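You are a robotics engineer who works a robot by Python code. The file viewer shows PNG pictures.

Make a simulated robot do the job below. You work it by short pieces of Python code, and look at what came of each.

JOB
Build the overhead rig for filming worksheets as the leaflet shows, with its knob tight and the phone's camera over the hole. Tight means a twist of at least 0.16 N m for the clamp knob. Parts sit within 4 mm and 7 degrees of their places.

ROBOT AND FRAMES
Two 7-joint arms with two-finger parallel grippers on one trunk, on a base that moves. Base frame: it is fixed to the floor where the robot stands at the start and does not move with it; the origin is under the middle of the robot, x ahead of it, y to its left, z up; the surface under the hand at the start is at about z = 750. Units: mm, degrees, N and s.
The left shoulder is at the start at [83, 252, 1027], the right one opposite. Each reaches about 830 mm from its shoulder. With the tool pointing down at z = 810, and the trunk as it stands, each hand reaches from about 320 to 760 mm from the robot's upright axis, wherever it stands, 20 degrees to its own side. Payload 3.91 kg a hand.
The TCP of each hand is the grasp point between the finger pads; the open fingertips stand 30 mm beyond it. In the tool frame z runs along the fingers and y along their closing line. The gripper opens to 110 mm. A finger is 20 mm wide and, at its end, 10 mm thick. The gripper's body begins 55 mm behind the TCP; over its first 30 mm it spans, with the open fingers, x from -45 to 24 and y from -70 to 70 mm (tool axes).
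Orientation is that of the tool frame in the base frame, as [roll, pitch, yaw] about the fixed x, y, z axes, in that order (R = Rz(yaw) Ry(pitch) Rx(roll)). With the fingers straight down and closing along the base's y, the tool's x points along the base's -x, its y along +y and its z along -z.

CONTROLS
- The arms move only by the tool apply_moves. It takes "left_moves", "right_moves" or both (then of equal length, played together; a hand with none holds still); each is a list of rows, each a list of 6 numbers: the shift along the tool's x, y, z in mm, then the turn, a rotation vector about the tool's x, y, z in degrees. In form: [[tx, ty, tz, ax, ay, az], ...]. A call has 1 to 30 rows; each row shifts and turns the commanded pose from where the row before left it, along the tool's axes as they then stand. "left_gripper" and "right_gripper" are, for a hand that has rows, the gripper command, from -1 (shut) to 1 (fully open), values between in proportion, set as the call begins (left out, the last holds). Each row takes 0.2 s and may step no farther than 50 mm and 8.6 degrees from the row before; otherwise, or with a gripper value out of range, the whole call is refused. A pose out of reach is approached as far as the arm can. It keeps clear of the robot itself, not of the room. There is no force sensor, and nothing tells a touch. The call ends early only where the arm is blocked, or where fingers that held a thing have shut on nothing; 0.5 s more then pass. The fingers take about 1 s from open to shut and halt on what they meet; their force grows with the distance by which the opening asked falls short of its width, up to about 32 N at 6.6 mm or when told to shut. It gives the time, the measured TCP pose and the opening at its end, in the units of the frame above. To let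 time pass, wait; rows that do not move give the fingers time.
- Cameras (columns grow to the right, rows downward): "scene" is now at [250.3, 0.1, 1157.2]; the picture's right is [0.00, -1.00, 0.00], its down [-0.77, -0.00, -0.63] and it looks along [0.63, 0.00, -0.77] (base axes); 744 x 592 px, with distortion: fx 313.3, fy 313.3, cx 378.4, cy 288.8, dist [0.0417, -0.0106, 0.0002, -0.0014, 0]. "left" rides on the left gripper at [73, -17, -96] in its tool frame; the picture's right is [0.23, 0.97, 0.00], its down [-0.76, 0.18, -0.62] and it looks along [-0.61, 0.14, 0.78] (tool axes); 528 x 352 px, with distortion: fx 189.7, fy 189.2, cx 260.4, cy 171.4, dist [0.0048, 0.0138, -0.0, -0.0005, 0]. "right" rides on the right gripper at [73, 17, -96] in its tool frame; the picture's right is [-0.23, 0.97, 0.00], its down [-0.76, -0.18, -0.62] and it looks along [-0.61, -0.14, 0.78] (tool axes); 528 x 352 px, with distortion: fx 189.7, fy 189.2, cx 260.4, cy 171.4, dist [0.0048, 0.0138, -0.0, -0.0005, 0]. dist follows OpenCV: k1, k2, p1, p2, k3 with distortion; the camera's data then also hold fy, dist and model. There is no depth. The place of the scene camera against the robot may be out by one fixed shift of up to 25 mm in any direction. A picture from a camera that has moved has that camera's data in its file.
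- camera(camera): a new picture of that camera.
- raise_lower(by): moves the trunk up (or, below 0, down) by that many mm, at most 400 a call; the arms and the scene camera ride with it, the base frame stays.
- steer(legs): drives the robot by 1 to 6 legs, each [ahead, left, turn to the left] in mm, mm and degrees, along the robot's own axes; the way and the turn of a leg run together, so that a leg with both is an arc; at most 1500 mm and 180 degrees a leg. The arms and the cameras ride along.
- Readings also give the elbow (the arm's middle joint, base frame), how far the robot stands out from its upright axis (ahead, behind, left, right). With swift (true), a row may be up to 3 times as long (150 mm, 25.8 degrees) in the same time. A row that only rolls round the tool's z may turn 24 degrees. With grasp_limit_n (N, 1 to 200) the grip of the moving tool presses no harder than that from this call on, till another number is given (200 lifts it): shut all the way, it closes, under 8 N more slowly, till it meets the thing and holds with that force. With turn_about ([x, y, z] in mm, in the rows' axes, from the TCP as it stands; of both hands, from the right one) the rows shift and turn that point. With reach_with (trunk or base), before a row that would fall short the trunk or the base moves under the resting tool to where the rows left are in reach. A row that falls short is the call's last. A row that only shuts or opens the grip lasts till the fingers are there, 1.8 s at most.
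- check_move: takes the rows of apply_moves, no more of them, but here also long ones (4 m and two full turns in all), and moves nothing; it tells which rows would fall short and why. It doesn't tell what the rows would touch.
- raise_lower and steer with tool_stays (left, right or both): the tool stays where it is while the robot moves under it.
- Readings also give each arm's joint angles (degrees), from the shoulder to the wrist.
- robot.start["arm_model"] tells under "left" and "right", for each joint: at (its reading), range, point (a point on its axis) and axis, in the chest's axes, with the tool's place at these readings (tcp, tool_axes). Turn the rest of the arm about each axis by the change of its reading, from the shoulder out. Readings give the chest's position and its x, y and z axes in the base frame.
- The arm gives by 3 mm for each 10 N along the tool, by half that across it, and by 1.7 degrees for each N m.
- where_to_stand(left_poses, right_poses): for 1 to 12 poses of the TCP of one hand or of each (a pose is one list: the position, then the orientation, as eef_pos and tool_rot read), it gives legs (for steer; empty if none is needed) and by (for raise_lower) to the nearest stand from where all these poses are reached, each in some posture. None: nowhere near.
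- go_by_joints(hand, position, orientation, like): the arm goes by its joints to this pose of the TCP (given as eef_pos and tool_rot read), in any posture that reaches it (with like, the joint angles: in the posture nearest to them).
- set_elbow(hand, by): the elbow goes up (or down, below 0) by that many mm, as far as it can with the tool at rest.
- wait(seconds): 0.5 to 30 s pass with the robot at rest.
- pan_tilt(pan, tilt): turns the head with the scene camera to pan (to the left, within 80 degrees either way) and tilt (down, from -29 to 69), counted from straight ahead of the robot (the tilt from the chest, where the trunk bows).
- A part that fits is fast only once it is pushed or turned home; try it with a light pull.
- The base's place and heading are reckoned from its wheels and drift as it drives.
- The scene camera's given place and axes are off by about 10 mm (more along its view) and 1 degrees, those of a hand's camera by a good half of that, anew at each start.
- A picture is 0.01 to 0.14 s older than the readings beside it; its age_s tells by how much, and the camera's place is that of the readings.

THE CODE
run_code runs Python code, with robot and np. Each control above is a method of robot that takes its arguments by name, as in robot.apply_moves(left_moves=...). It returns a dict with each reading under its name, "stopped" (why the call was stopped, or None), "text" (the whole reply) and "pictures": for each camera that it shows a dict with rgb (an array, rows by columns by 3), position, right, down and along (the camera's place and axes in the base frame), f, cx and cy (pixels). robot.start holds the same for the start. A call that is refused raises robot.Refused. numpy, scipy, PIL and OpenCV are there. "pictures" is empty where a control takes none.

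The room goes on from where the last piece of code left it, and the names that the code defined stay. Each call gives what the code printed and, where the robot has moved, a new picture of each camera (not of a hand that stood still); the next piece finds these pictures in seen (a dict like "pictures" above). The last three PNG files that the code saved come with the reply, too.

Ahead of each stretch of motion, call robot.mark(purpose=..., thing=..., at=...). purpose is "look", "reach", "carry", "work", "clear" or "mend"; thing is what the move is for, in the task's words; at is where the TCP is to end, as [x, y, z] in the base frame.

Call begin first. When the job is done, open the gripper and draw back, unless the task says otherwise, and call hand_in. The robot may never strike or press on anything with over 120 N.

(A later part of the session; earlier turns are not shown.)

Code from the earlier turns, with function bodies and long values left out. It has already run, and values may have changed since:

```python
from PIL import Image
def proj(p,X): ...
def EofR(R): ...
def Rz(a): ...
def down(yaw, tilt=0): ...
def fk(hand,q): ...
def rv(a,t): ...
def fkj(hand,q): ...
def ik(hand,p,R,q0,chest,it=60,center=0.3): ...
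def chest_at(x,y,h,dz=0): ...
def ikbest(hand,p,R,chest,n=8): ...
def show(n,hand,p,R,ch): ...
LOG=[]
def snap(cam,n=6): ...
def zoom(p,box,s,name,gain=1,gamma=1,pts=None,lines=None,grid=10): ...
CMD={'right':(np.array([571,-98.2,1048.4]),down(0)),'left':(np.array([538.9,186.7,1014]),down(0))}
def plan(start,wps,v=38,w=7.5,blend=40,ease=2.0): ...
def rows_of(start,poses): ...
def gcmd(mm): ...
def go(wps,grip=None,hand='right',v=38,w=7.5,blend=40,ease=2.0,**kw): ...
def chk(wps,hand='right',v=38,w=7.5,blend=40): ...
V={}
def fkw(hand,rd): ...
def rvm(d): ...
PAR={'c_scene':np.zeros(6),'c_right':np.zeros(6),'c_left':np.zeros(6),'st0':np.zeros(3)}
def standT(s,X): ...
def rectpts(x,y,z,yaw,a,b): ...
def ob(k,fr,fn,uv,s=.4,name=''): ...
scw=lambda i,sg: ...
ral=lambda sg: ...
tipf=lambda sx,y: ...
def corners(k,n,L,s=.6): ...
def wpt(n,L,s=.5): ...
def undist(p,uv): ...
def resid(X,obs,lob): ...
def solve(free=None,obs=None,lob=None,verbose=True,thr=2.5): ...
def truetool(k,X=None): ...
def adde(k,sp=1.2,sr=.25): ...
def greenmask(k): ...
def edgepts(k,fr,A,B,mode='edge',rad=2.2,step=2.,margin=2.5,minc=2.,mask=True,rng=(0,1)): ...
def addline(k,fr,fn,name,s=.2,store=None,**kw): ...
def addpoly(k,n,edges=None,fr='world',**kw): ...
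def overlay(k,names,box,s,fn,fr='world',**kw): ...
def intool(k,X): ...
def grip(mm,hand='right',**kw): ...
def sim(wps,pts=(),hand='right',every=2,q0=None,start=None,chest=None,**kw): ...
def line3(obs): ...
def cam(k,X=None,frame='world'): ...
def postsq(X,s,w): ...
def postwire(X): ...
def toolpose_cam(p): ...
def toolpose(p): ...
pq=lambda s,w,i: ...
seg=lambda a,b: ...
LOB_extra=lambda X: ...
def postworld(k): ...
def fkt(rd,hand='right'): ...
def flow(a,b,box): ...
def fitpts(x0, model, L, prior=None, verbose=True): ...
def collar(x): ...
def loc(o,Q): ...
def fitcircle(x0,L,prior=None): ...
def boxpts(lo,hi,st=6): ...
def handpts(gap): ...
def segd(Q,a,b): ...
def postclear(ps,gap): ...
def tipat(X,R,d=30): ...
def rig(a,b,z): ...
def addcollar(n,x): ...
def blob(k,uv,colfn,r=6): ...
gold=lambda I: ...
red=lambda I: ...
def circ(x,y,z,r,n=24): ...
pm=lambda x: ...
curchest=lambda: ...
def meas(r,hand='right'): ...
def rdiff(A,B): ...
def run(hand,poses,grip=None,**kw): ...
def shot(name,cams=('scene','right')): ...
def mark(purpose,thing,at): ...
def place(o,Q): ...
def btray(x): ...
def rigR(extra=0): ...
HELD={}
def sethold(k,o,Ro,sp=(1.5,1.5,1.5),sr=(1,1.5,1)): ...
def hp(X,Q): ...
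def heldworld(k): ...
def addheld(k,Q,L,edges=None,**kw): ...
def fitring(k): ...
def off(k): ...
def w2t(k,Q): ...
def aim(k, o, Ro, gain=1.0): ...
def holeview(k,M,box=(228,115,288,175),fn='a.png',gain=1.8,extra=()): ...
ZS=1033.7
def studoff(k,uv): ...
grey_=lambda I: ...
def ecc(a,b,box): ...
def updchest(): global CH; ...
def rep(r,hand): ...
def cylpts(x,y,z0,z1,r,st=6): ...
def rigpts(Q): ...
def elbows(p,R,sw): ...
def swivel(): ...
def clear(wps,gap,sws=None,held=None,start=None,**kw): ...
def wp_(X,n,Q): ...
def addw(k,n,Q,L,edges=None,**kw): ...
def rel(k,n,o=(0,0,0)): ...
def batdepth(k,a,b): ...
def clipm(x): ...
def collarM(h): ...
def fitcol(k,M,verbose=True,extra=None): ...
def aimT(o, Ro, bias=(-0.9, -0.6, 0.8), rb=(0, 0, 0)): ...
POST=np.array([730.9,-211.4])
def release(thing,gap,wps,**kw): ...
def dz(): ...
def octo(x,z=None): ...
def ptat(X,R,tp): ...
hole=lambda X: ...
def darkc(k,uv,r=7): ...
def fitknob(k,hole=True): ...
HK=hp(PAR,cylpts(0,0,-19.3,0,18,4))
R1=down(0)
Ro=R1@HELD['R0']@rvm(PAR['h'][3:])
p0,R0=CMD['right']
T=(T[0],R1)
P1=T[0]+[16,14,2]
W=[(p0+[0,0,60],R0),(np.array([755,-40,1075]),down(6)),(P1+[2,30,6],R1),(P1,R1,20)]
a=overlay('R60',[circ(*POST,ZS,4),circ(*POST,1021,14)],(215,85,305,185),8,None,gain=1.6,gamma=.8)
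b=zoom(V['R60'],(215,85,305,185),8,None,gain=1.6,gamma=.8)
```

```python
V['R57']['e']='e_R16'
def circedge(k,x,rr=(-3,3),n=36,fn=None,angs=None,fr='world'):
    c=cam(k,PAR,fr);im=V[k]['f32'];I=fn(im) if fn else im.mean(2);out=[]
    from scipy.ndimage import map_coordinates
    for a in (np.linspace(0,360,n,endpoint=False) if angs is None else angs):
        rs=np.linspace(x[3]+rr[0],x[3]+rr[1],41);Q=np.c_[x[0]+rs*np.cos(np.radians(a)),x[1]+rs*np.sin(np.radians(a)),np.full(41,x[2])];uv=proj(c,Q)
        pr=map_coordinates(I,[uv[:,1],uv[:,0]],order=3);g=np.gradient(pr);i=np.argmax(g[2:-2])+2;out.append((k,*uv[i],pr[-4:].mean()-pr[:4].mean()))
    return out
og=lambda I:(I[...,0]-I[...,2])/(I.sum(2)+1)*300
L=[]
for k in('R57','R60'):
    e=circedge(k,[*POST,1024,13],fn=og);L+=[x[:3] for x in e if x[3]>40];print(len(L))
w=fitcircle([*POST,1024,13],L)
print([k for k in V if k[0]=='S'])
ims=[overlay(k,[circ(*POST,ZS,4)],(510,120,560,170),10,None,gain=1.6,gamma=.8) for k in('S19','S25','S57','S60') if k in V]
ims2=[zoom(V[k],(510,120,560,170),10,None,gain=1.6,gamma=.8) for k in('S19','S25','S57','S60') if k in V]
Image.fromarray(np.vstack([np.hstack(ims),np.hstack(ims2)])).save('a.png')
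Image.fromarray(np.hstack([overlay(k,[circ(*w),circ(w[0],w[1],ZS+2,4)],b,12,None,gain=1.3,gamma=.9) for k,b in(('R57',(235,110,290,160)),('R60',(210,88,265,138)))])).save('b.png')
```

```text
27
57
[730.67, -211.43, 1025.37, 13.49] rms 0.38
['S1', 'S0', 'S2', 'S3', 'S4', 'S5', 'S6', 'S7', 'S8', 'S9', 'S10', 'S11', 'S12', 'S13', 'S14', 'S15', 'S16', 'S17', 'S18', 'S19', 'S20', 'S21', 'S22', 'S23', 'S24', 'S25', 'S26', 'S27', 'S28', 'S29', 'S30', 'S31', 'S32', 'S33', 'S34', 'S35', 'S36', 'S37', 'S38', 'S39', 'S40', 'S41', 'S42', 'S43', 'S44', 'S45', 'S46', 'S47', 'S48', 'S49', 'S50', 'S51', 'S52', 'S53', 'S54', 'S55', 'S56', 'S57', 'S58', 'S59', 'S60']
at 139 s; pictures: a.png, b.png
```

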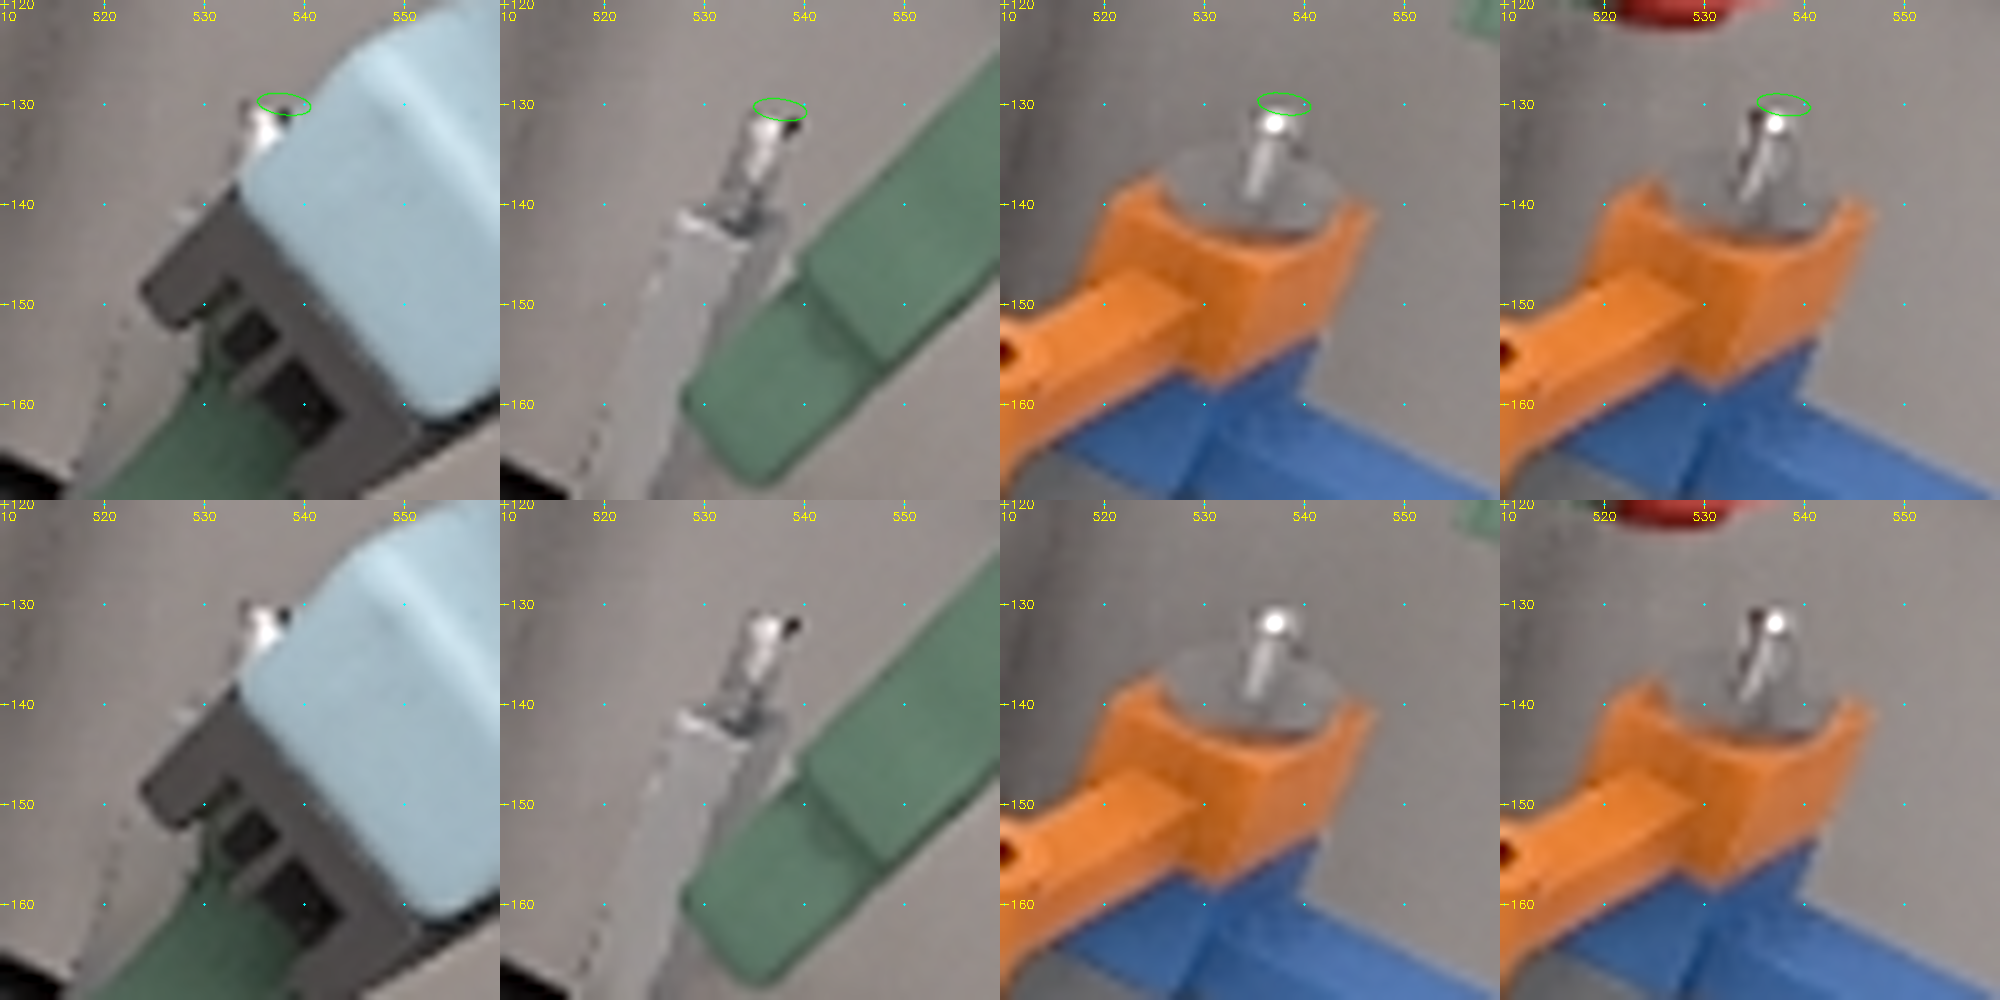

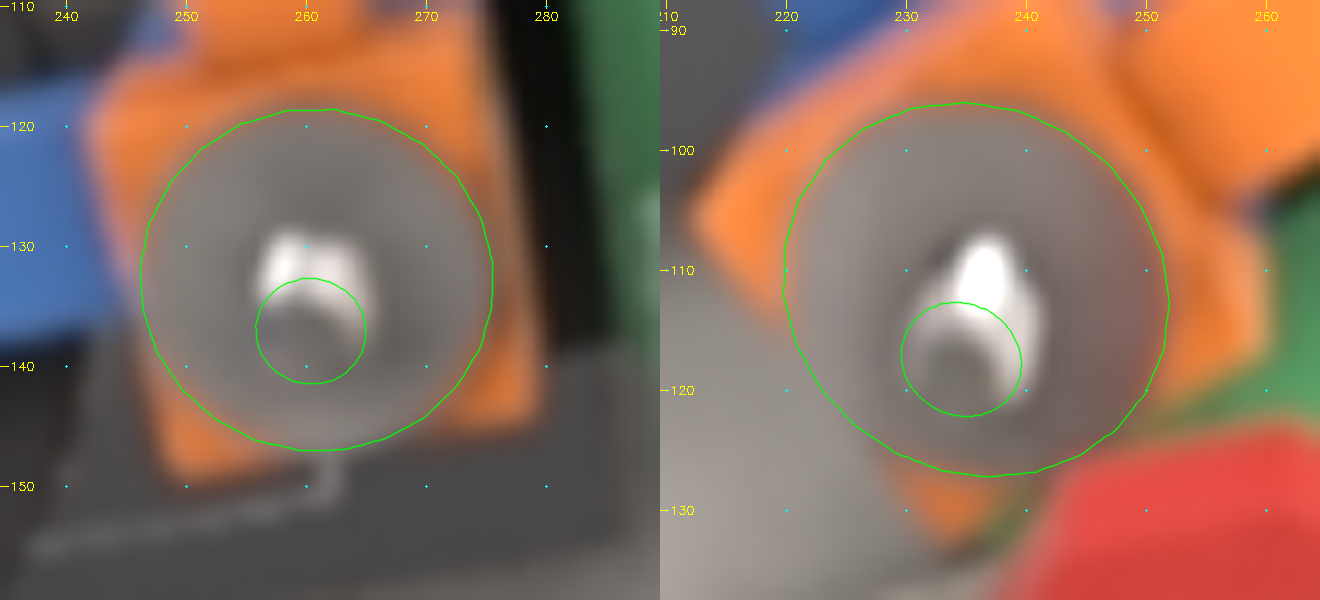

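```python
ST=np.array([730.8,-211.4]);PAR['h'][:3]=[.65,0,18.1]
pa,Ra=aim('R60',np.r_[ST,1061],Rz(0),gain=.7);pb,Rb=aim('R60',np.r_[ST,1053.5],Rz(0),gain=.7);print(pa,pb,EofR(Rb))
go([(pa,Ra,10),(pb,Rb,4)],blend=4);shot('61');V['R61']['e']='e_R16';print(dz())
fitknob('R61');off('R61')
zoom(V['R61'],(215,85,305,185),8,'a.png',gain=1.4,gamma=.8)
zoom(V['S61'],(490,80,590,180),9,'b.png',gain=1.6,gamma=.8,grid=20)
```

```text
[ 731.4 -212.2 1079.3] [ 731.4 -212.2 1071.8] [ 179.8   -0.3 -179.9]
t 140.1 stop None | cmd [ 731.4 -212.2 1071.8] meas-cmd [0.6 1.1 0.9] fk-cmd [0.3 0.8 1.3] rot [-0.02, 0.01, -0.28] gap 32.7 
   q [141.3, 61.3, -98.1, 70.4, -83.4, 104.9, -162.6] elbow [436.4, -269.5, 1178.4] chest [176.2, 227.6, 1123.2]
1.3013152172823084
rms 1.09 16
  h [1.03, 0.15, 18.02, -0.05, -0.06, 0.03] +- [0.64, 0.24, 0.89, 0.3, 0.3, 0.49]
  bad: []
held origin in rig [-0.51, 0.28, 1054.16] rot [0.22, -0.04, -18.02]
at 140 s; pictures: scene, right, a.png, b.png
```

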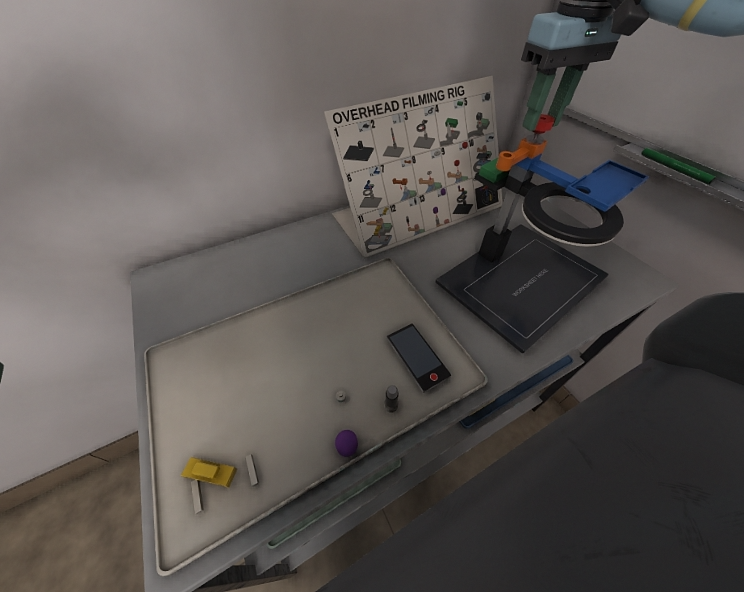

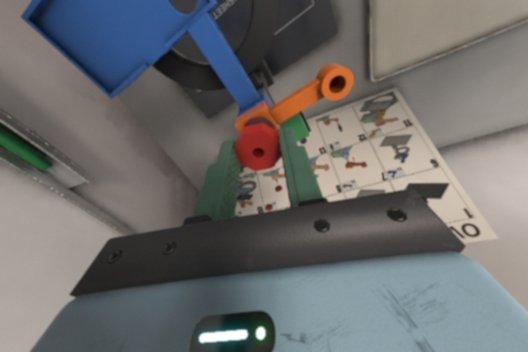

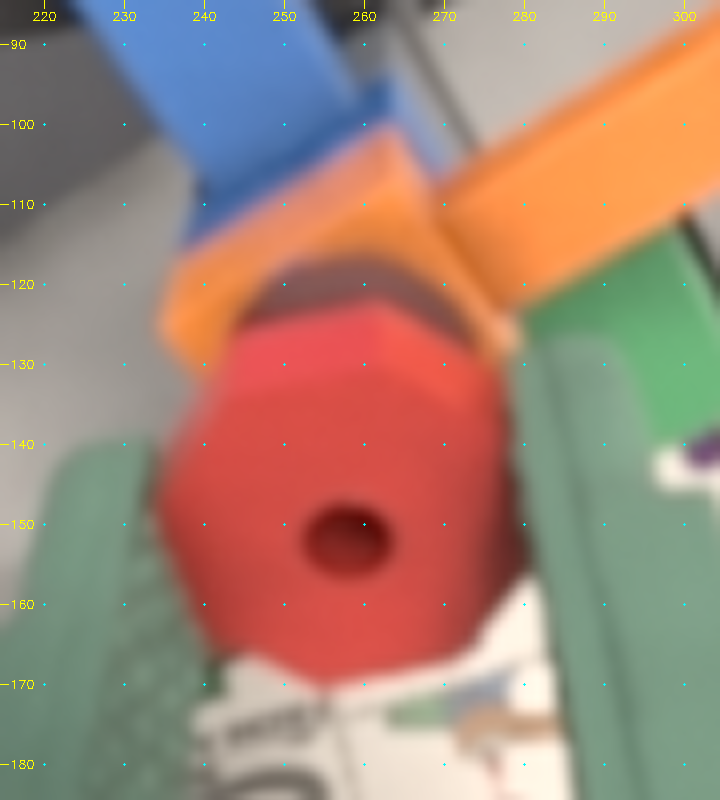

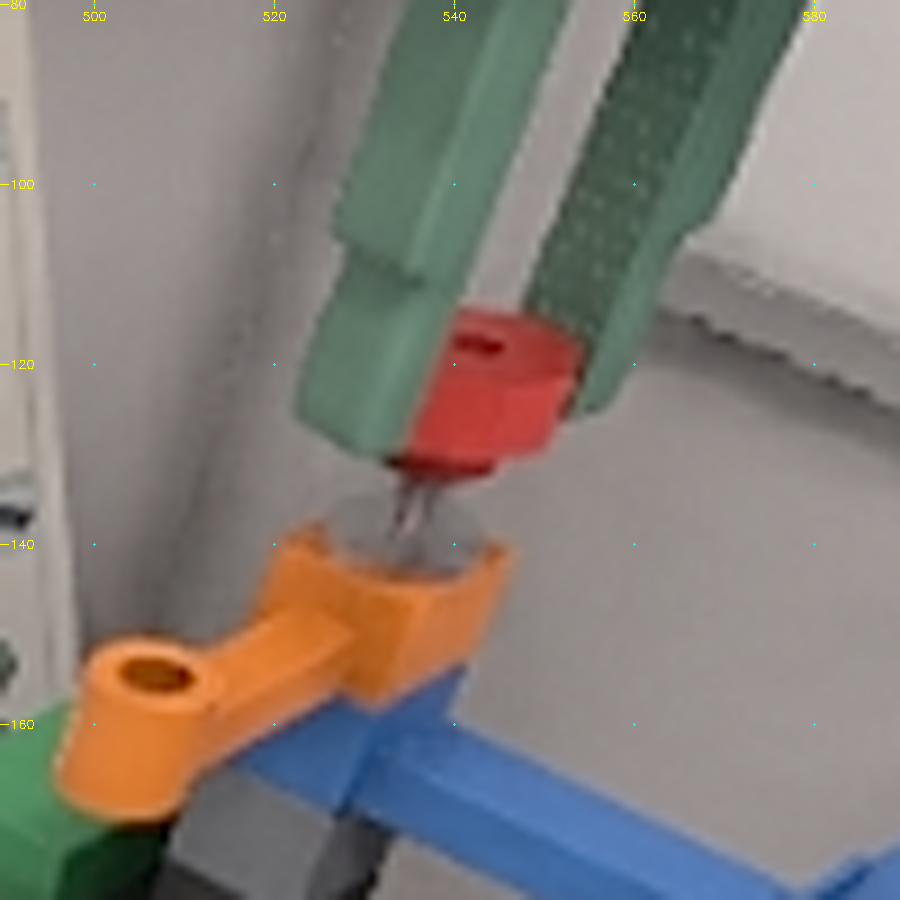

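```python
PAR['h'][:3]=[.7,0.05,18.1]
mark('work','clamp knob',pb+[0,0,-3]);go([(pb+[0,0,-3],Rb,3)]);shot('62');V['R62']['e']='e_R16';print(dz())
print('knob in hand',ecc('R61','R62',(245,140,272,165)),'socket',ecc('R61','R62',(310,60,360,105)),'scene knob',ecc('S61','S62',(534,112,556,134)),'scene sock',ecc('S61','S62',(494,148,516,172)),ecc('S60','S62',(494,148,516,172)))
zoom(V['S62'],(490,80,590,180),9,'b.png',gain=1.6,gamma=.8,grid=20)
```

```text
t 140.7 stop None | cmd [ 731.4 -212.2 1068.8] meas-cmd [1.  1.1 0.4] fk-cmd [-0.7  0.6  1.6] rot [-0.02, -0.09, -0.28] gap 32.7 
   q [141.1, 61.7, -98.1, 71.1, -83.5, 104.6, -162.3] elbow [437.8, -270.6, 1179.1] chest [176.3, 227.5, 1123.2]
1.5982153149047917
knob in hand (0.02, 0.01, 1.0) socket (0.62, 1.47, 0.992) scene knob (-0.53, 1.77, 0.979) scene sock (0.02, -0.08, 0.989) (0.14, -0.05, 0.981)
at 141 s; pictures: scene, b.png
```

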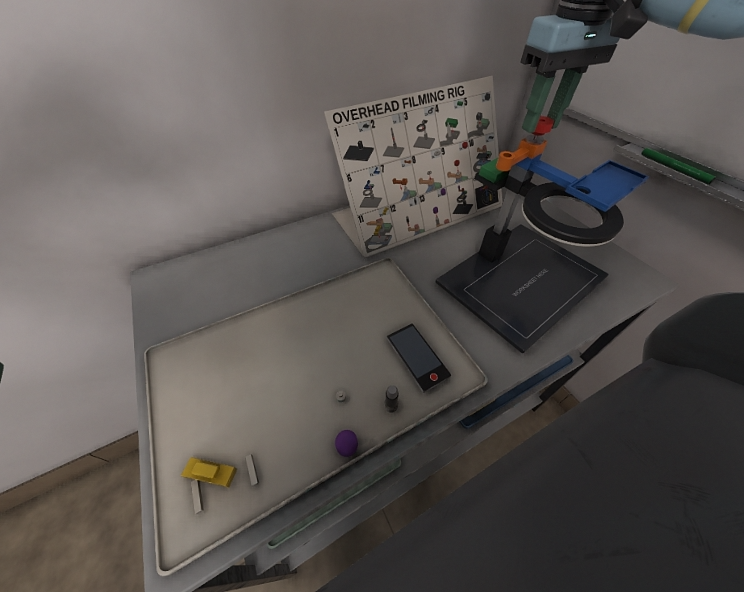

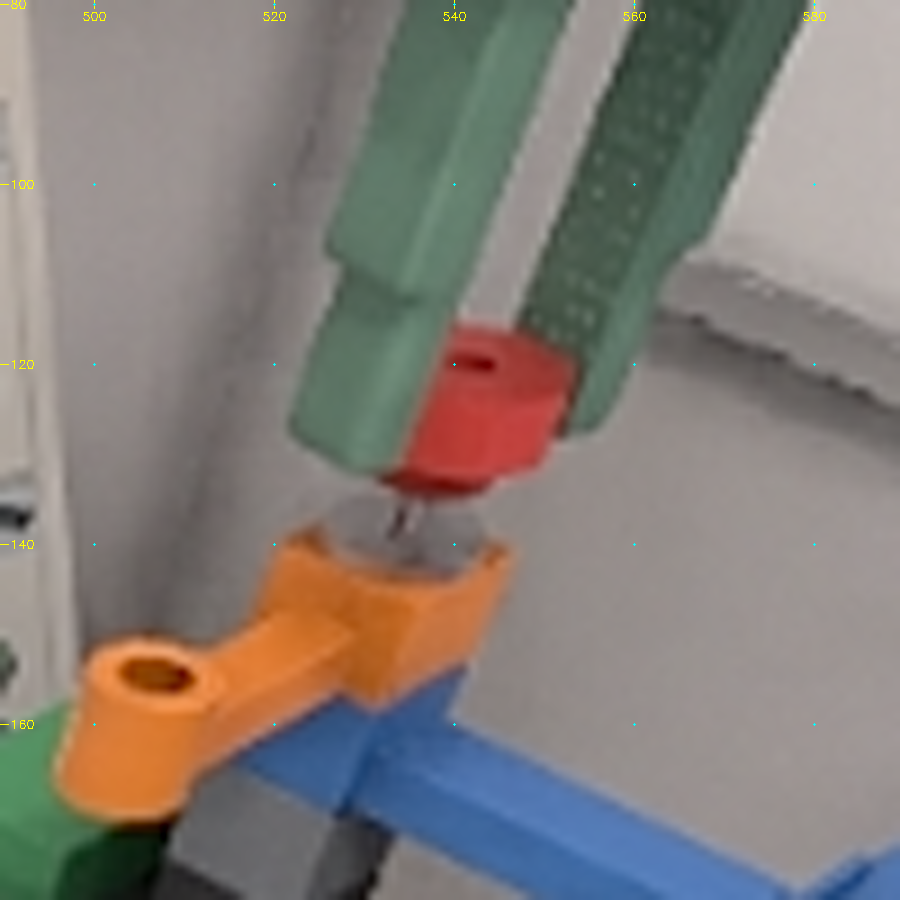

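```python
go([(pb+[0,0,-6.5],Rb,3)]);shot('63');V['R63']['e']='e_R16';print(dz())
c=cam('S63');print('px/mm',proj(c,[*ST,1040])-proj(c,[*ST,1041]))
print('knob in hand',ecc('R62','R63',(245,140,272,165)),'socket',ecc('R62','R63',(310,60,360,105)),'scene knob',ecc('S62','S63',(534,112,556,134)),'scene sock',ecc('S62','S63',(494,148,516,172)))
zoom(V['S63'],(490,80,590,180),9,'b.png',gain=1.6,gamma=.8,grid=20)
```

```text
t 141.6 stop None | cmd [ 731.4 -212.2 1065.3] meas-cmd [-0.2  0.8 -0.2] fk-cmd [0.  1.2 1.3] rot [-0.02, 0.01, -0.28] gap 32.7 
   q [140.7, 61.7, -98.2, 71.2, -83.5, 104.2, -162.3] elbow [436.8, -271.3, 1181.4] chest [176.3, 227.5, 1123.2]
1.2689698623576078
px/mm [[-0.3  0.7]]
knob in hand (-0.02, -0.02, 1.0) socket (1.59, 0.92, 0.994) scene knob (-1.21, 2.39, 0.988) scene sock (-0.31, -0.02, 0.982)
at 142 s; pictures: scene, right, b.png
```

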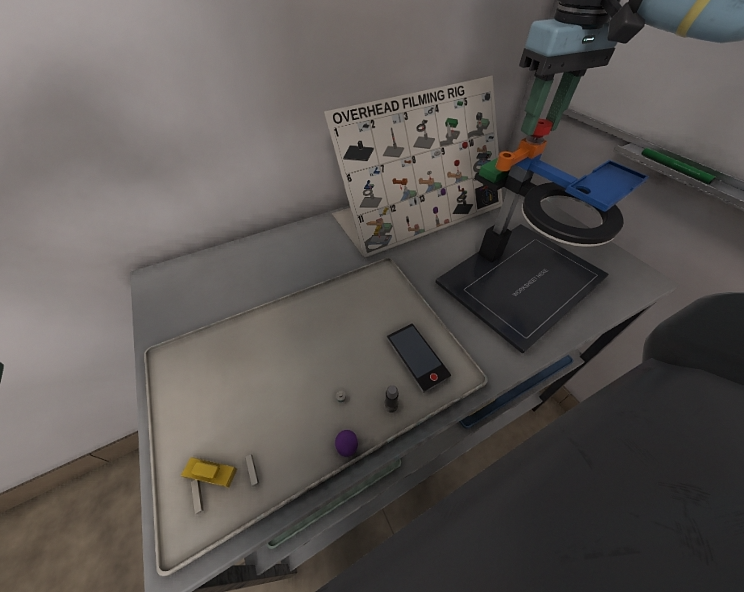

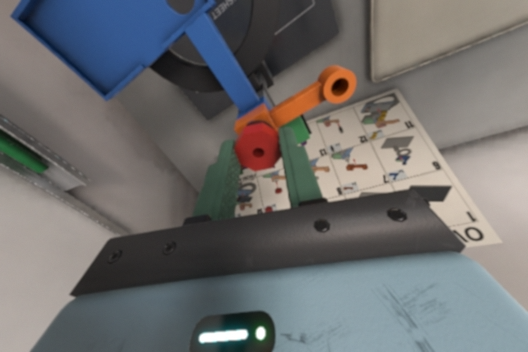

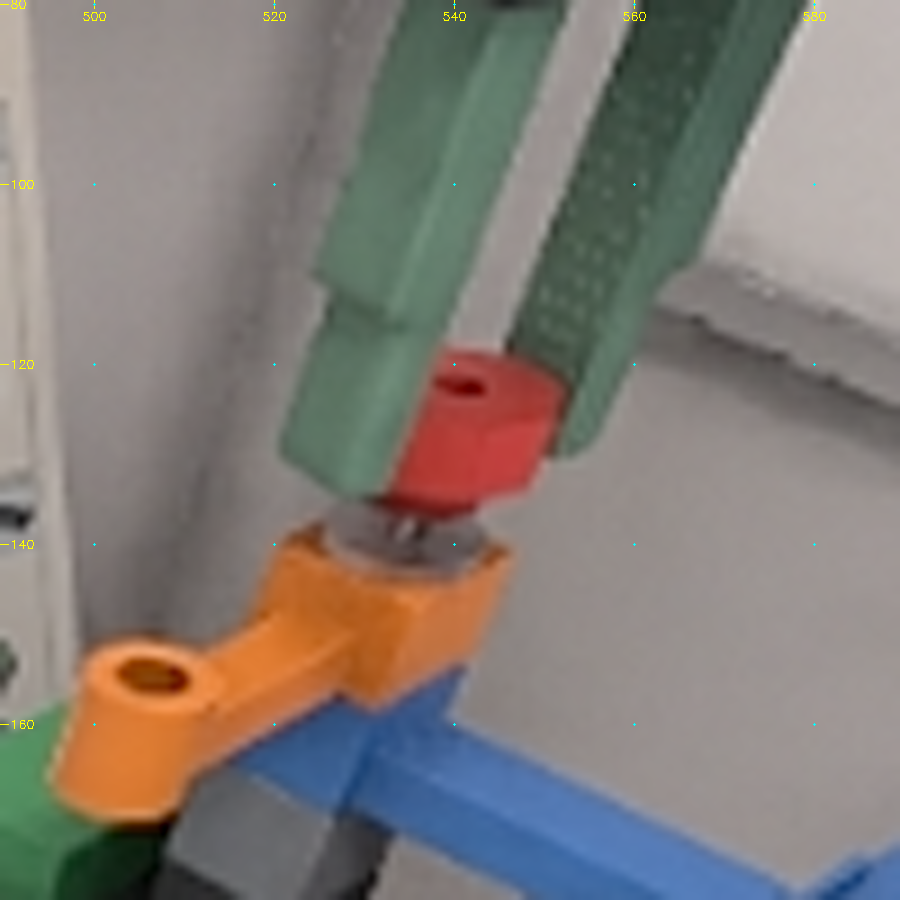

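```python
go([(pb+[0,-.3,-10.5],Rb,3)]);shot('64');V['R64']['e']='e_R16';print(dz())
print('knob in hand',ecc('R63','R64',(245,140,272,165)),'socket',ecc('R63','R64',(310,60,360,105)),'scene knob',ecc('S63','S64',(534,114,556,134)),'scene sock',ecc('S63','S64',(494,148,516,172)))
zoom(V['S64'],(490,80,590,180),9,'b.png',gain=1.6,gamma=.8,grid=20)
```

```text
t 142.4 stop None | cmd [ 731.4 -212.5 1061.3] meas-cmd [0.4 1.2 2.5] fk-cmd [0.4 1.5 4.2] rot [-0.22, -0.19, -0.08] gap 32.2 
   q [140.5, 61.8, -98.1, 71.4, -83.8, 103.9, -162.3] elbow [436.6, -273.9, 1176.7] chest [176.0, 227.8, 1123.3]
4.173213389753073
knob in hand (0.12, -0.2, 0.999) socket (1.07, 0.06, 0.997) scene knob (-0.32, 0.94, 0.988) scene sock (0.16, 0.17, 0.983)
at 142 s; pictures: scene, b.png
```

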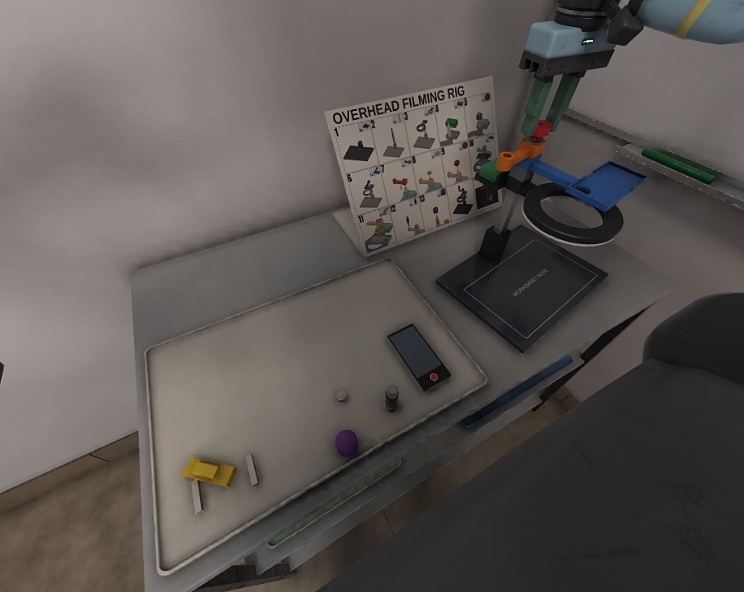

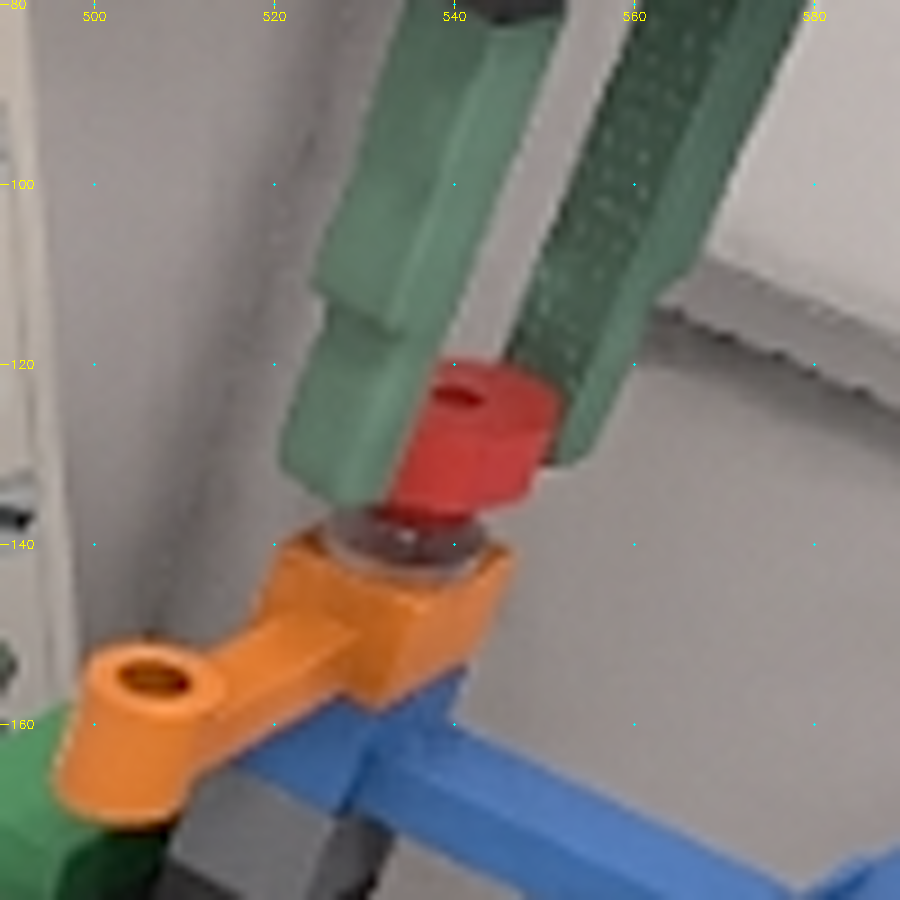

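```python
def screw(ang,dzz,w=8.3,h=None):
    p,R=CMD['right'];h=np.r_[PAR['h'][:2],0] if h is None else h;c=p+R@h;n=max(1,int(np.ceil(abs(ang)/20)))
    W=[]
    for i in range(1,n+1):
        Ri=Rz(-ang*i/n)@R;W.append((c-Ri@h+[0,0,dzz*i/n],Ri))
    return W
def kview(k,fn='b.png'): zoom(V['S'+k],(490,90,590,180),9,fn,gain=1.6,gamma=.8,grid=20)
def khole(k,uv=(540,124)):
    u=np.array(blob('S'+k,uv,lambda I:np.clip(np.median(I[...,0])-I[...,0],0,None),3));return u.round(2)
W=screw(180,-.5);mark('work','clamp knob',W[-1][0]);go(W,w=8.3,blend=0,ease=1);shot('65');V['R65']['e']='e_R16';print(dz())
print([khole(k,u) for k,u in(('63',(540.5,122.4)),('64',(540,123.5)),('65',(540,124.5)))],'plate',ecc('S60','S65',(440,255,612,355)),'sock',ecc('S60','S65',(494,148,516,172)));kview('65')
```

```text
t 147.4 stop None | cmd [ 730.  -212.4 1060.8] meas-cmd [ 0.9 -0.   2.3] fk-cmd [0.1 1.1 3.7] rot [0.32, -0.31, 0.22] gap 32.2 
   q [143.1, 62.3, -102.3, 72.5, -82.1, 101.8, 17.5] elbow [433.6, -272.5, 1182.0] chest [175.7, 228.0, 1123.8]
3.67007698041607
[array([540.3, 121.9]), array([535. , 121.1]), array([536.1, 122. ])] plate (-0.36, 0.15, 0.995) sock (-0.63, 1.0, 0.954)
at 147 s; pictures: scene, right, b.png
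```

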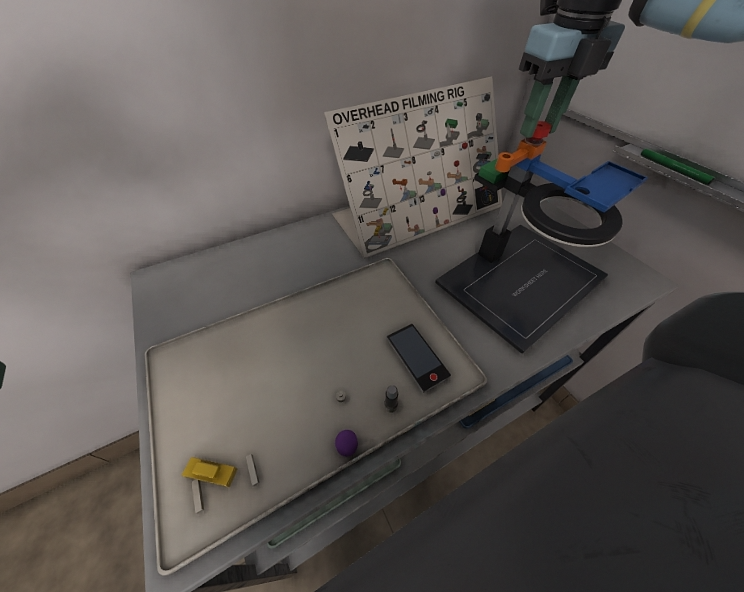

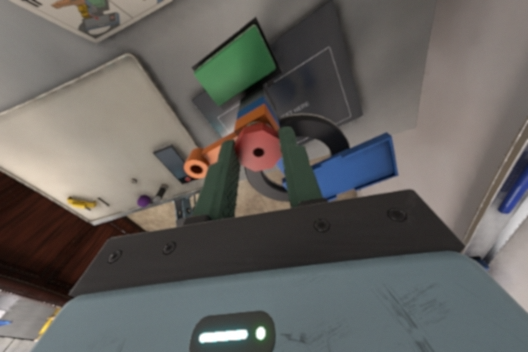

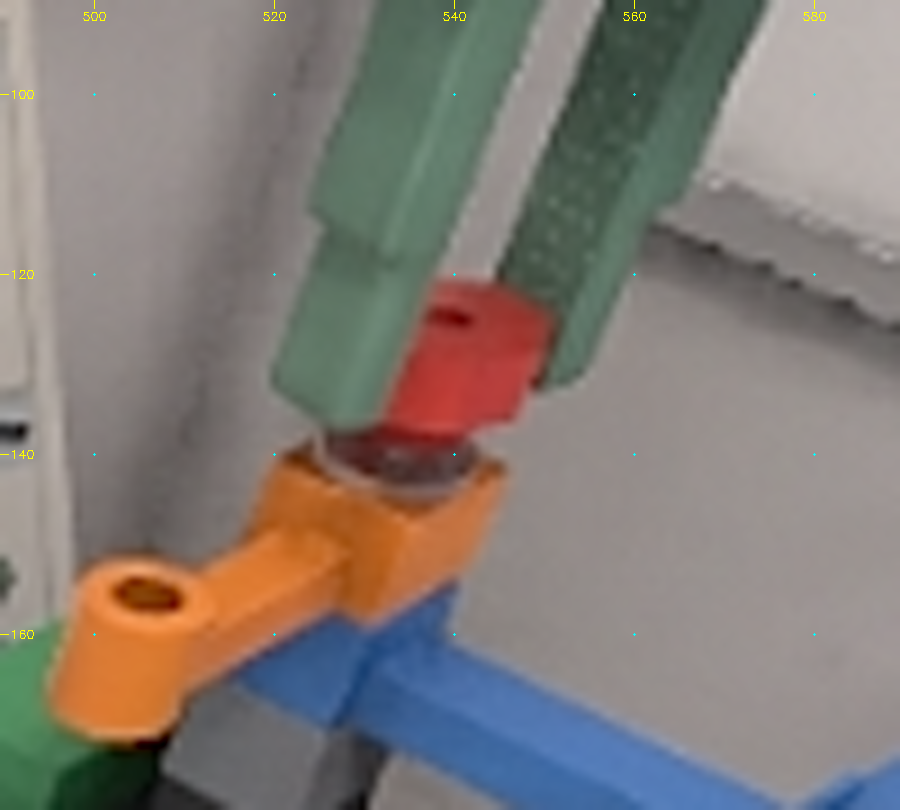

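```python
def stat(k,ref='60'):
    a,b='S'+ref,'S'+k
    print('leaflet',ecc(a,b,(340,105,470,200)),'phone',ecc(a,b,(385,320,455,395)),'plateL',ecc(a,b,(430,268,465,300)),'plateF',ecc(a,b,(505,325,545,358)),'plateR',ecc(a,b,(580,260,614,290)),'sock',ecc(a,b,(494,148,516,172)),'cradle',ecc(a,b,(590,155,650,212)),'ring',ecc(a,b,(570,222,626,250)))
stat('65')
W=screw(135,-.3);mark('work','clamp knob',W[-1][0]);go(W,w=8.3,blend=0,ease=1);shot('66');V['R66']['e']='e_R16';print(dz());stat('66');kview('66')
zoom(V['R66'],(215,105,305,185),9,'a.png',gain=1.4,gamma=.8)
```

```text
leaflet (-0.03, 0.61, 0.992) phone (-0.15, 0.17, 0.998) plateL (-0.17, 0.34, 0.998) plateF (-0.42, 0.13, 0.996) plateR (-0.49, 0.4, 0.994) sock (-0.63, 1.0, 0.954) cradle (-0.77, 0.88, 0.981) ring (-0.88, 0.66, 0.992)
t 151.4 stop None | cmd [ 731.3 -212.  1060.5] meas-cmd [0.3 0.6 2.9] fk-cmd [0.3 1.1 3.7] rot [-0.02, -0.43, -0.18] gap 32.2 
   q [146.3, 61.4, -107.5, 71.9, -80.0, 100.5, 152.5] elbow [432.2, -271.6, 1191.9] chest [175.2, 227.7, 1123.3]
3.7402746776174354
leaflet (0.1, 0.22, 0.992) phone (0.02, -0.01, 0.999) plateL (0.06, 0.13, 0.999) plateF (-0.09, 0.03, 0.997) plateR (-0.15, 0.18, 0.997) sock (-0.22, 0.35, 0.962) cradle (-0.21, 0.5, 0.98) ring (-0.19, 0.2, 0.994)
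at 151 s; pictures: scene, right, b.png, a.png
```

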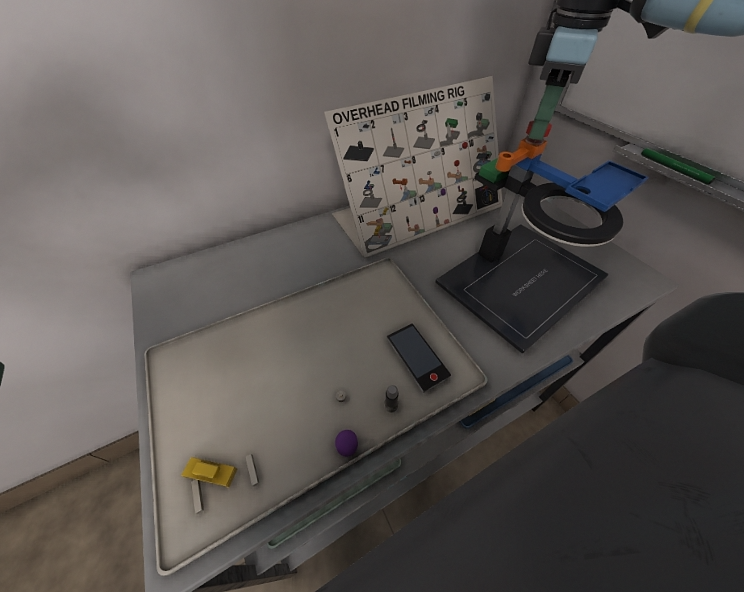

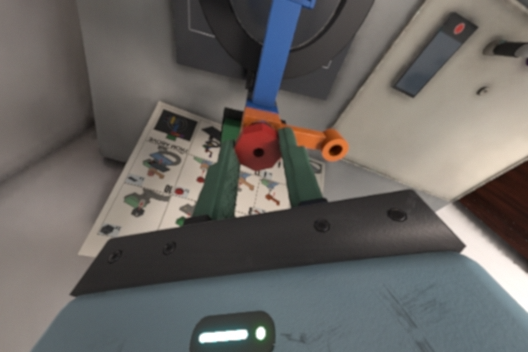

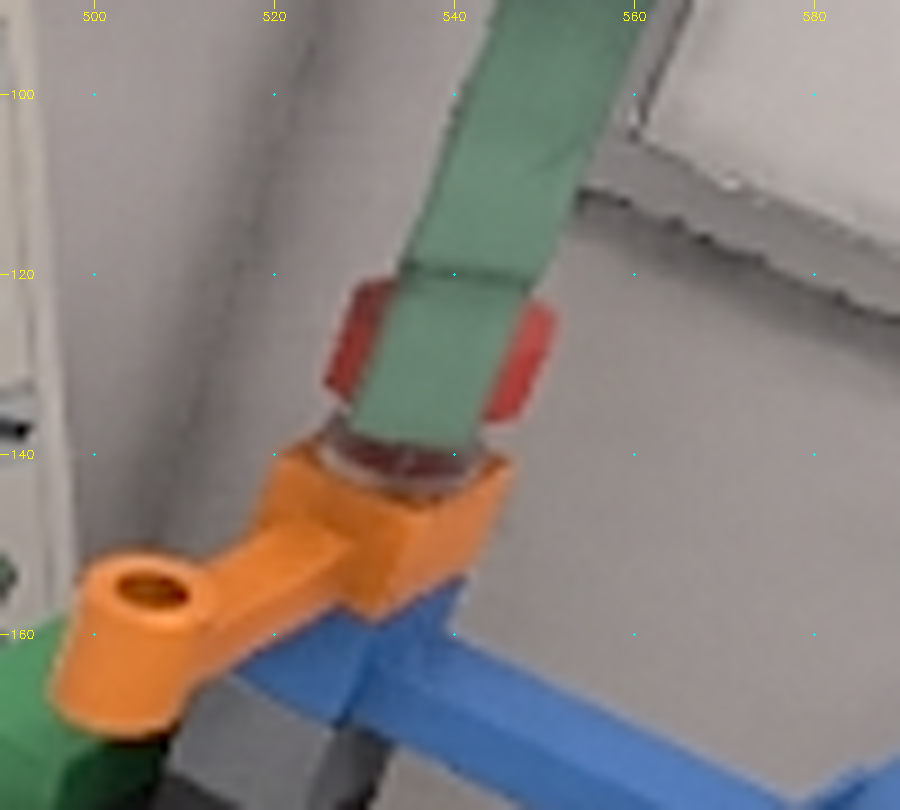

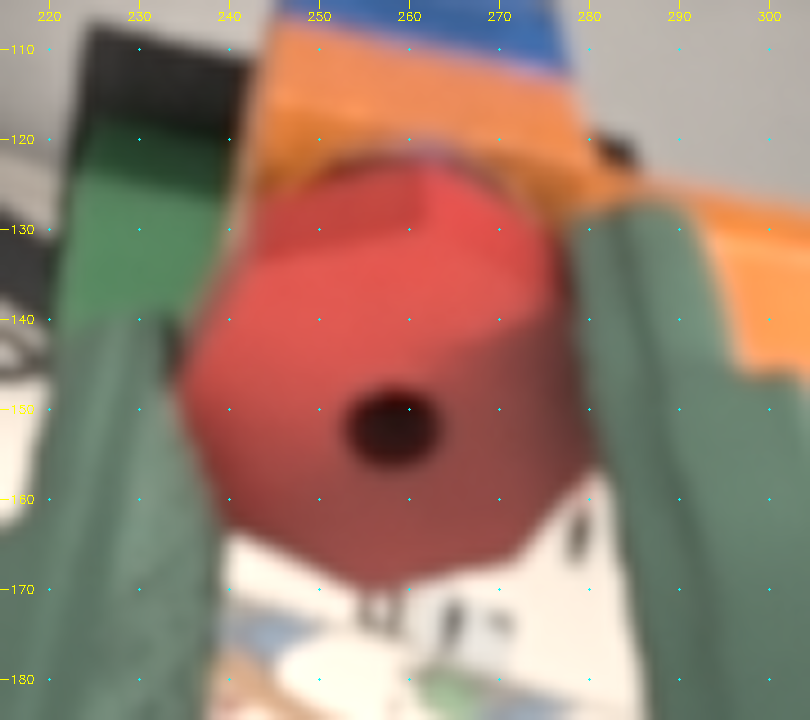

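```python
AX=np.array([730.7,-212.4])
def rolls(y0,y1,p,st=23.5):
    A=abs(y1-y0);n=int(np.ceil(A/st+1));w=np.ones(n);w[0]=w[-1]=.5;c=np.cumsum(w)/w.sum()
    return [(np.array(p,float),down(y0+(y1-y0)*u)) for u in c]
z=1061.
p=np.r_[AX,z];mark('work','clamp knob',p)
run('right',[CMD['right'],(p,down(-315))]+rolls(-315,0,p),grip=47);shot('67');V['R67']['e']='e_R16';stat('67');kview('67')
zoom(V['R67'],(215,105,305,185),9,'a.png',gain=1.4,gamma=.8)
sethold('R67',np.r_[ST,1045.5],Rz(0));fitknob('R67');off('R67')
```

```text
t 155.4 stop None | cmd [ 730.7 -212.4 1061. ] meas-cmd [1.  0.4 0.5] fk-cmd [-0.8  0.6  1.2] rot [0.1, -0.1, 0.15] gap 47.1 
   q [139.1, 62.5, -96.4, 72.3, -84.5, 104.0, -162.2] elbow [435.5, -276.2, 1176.8] chest [175.7, 226.8, 1124.5]
leaflet (0.02, 0.41, 0.993) phone (-0.05, 0.19, 0.998) plateL (-0.06, 0.25, 0.998) plateF (-0.29, 0.13, 0.996) plateR (-0.26, 0.3, 0.996) sock (-0.57, 0.79, 0.95) cradle (-0.46, 0.66, 0.986) ring (-0.63, 0.5, 0.993)
rms 0.48 14
  h [-0.37, 1.07, 16.67, -0.69, 0.19, 0.1] +- [0.78, 0.24, 1.11, 0.99, 1.12, 0.94]
  bad: []
held origin in rig [-0.41, 0.55, 1044.81] rot [-0.69, 0.19, -17.81]
at 155 s; pictures: scene, right, b.png, a.png
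```

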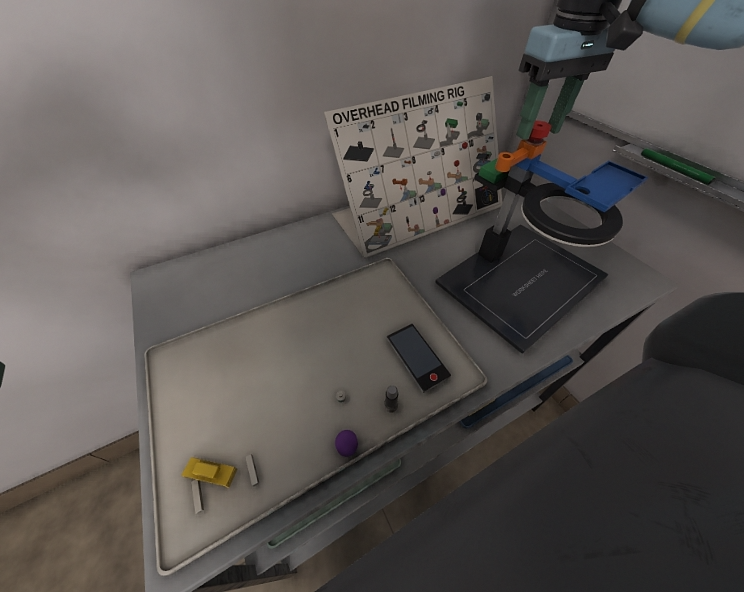

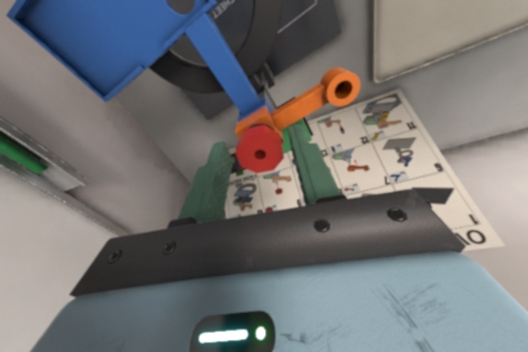

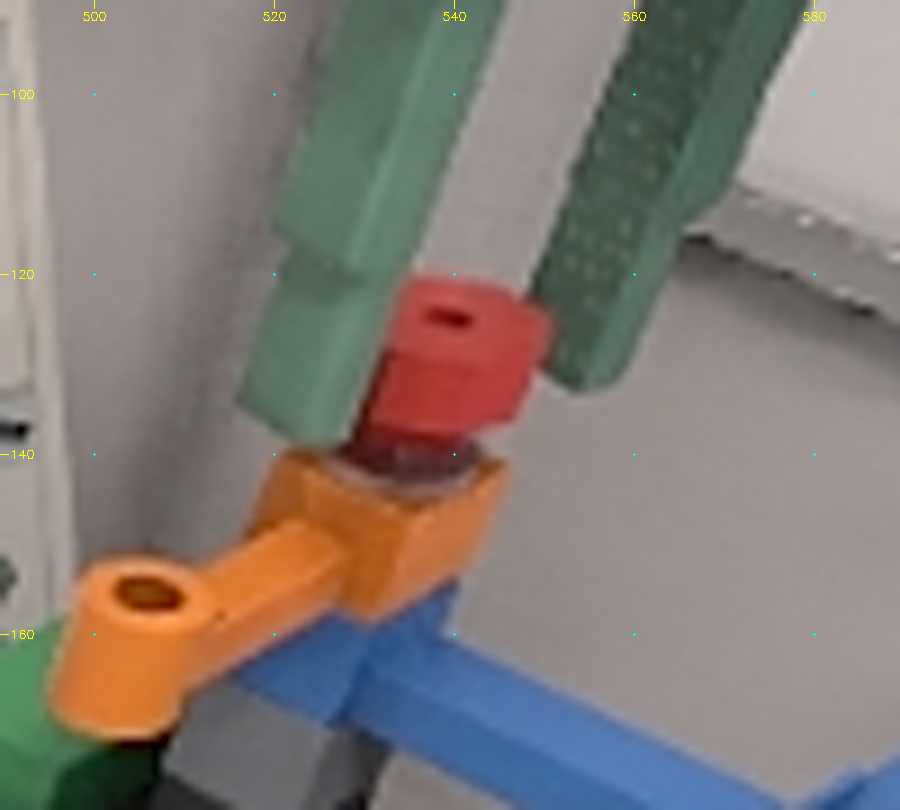

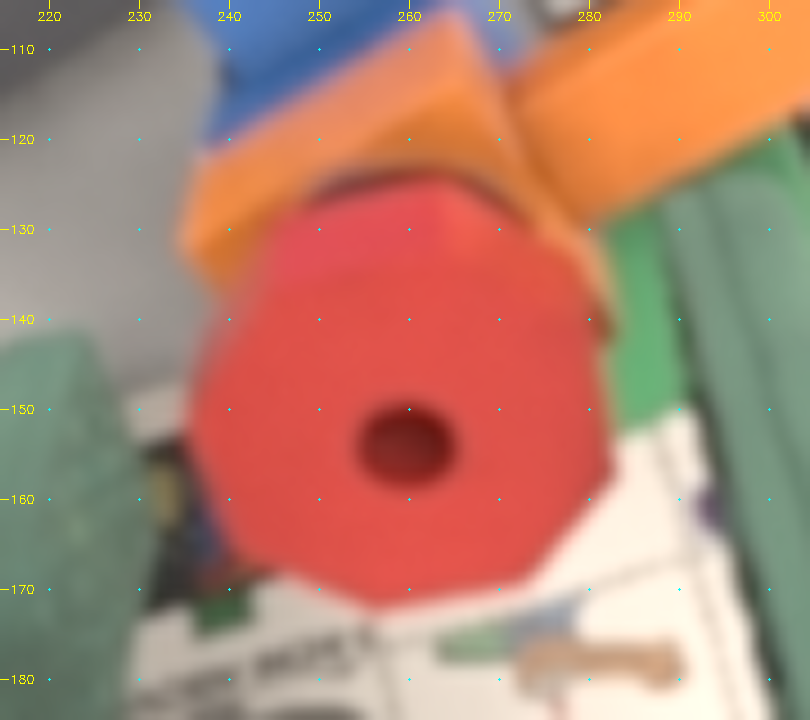

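```python
def krel(k,ref='64'):
    a=ecc('S'+ref,'S'+k,(536,119,546,127));a2=ecc('S'+ref,'S'+k,(535,131,549,138));b=ecc('S'+ref,'S'+k,(518,143,547,160));print(k,'knob',a,a2,'collar',b,'descent mm',round((a[1]-b[1])/.68,2),round((a2[1]-b[1])/.68,2))
for k in('63','65','67'): krel(k)
for k in('62','63','67'):
    a=ecc('R64','R'+k,(248,142,268,162));b=ecc('R64','R'+k,(236,98,280,120));print(k,a,b,round(a[1]-b[1],2))
ims=[zoom(V['S'+k],(520,116,556,152),14,None,gain=2.4,gamma=.8,grid=4) for k in('60','63','64','65','66','67')]
Image.fromarray(np.vstack([np.hstack(ims[:3]),np.hstack(ims[3:])])).save('a.png')
```

```text
63 knob (0.19, -1.07, 0.967) (0.29, -1.53, 0.976) collar (-0.19, -0.12, 0.978) descent mm -1.4 -2.07
65 knob (-0.91, 1.36, 0.958) (-0.96, 1.12, 0.978) collar (-1.03, 1.28, 0.949) descent mm 0.12 -0.24
67 knob (-1.17, 1.39, 0.924) (-0.99, 1.02, 0.963) collar (-0.8, 0.91, 0.915) descent mm 0.71 0.16
62 (-0.1, 0.2, 1.0) (-0.36, -1.13, 0.976) 1.33
63 (-0.14, 0.2, 1.0) (-0.28, -0.0, 0.989) 0.2
67 (1.5, 2.22, 0.994) (1.03, 1.82, 0.972) 0.4
at 155 s; pictures: a.png
```

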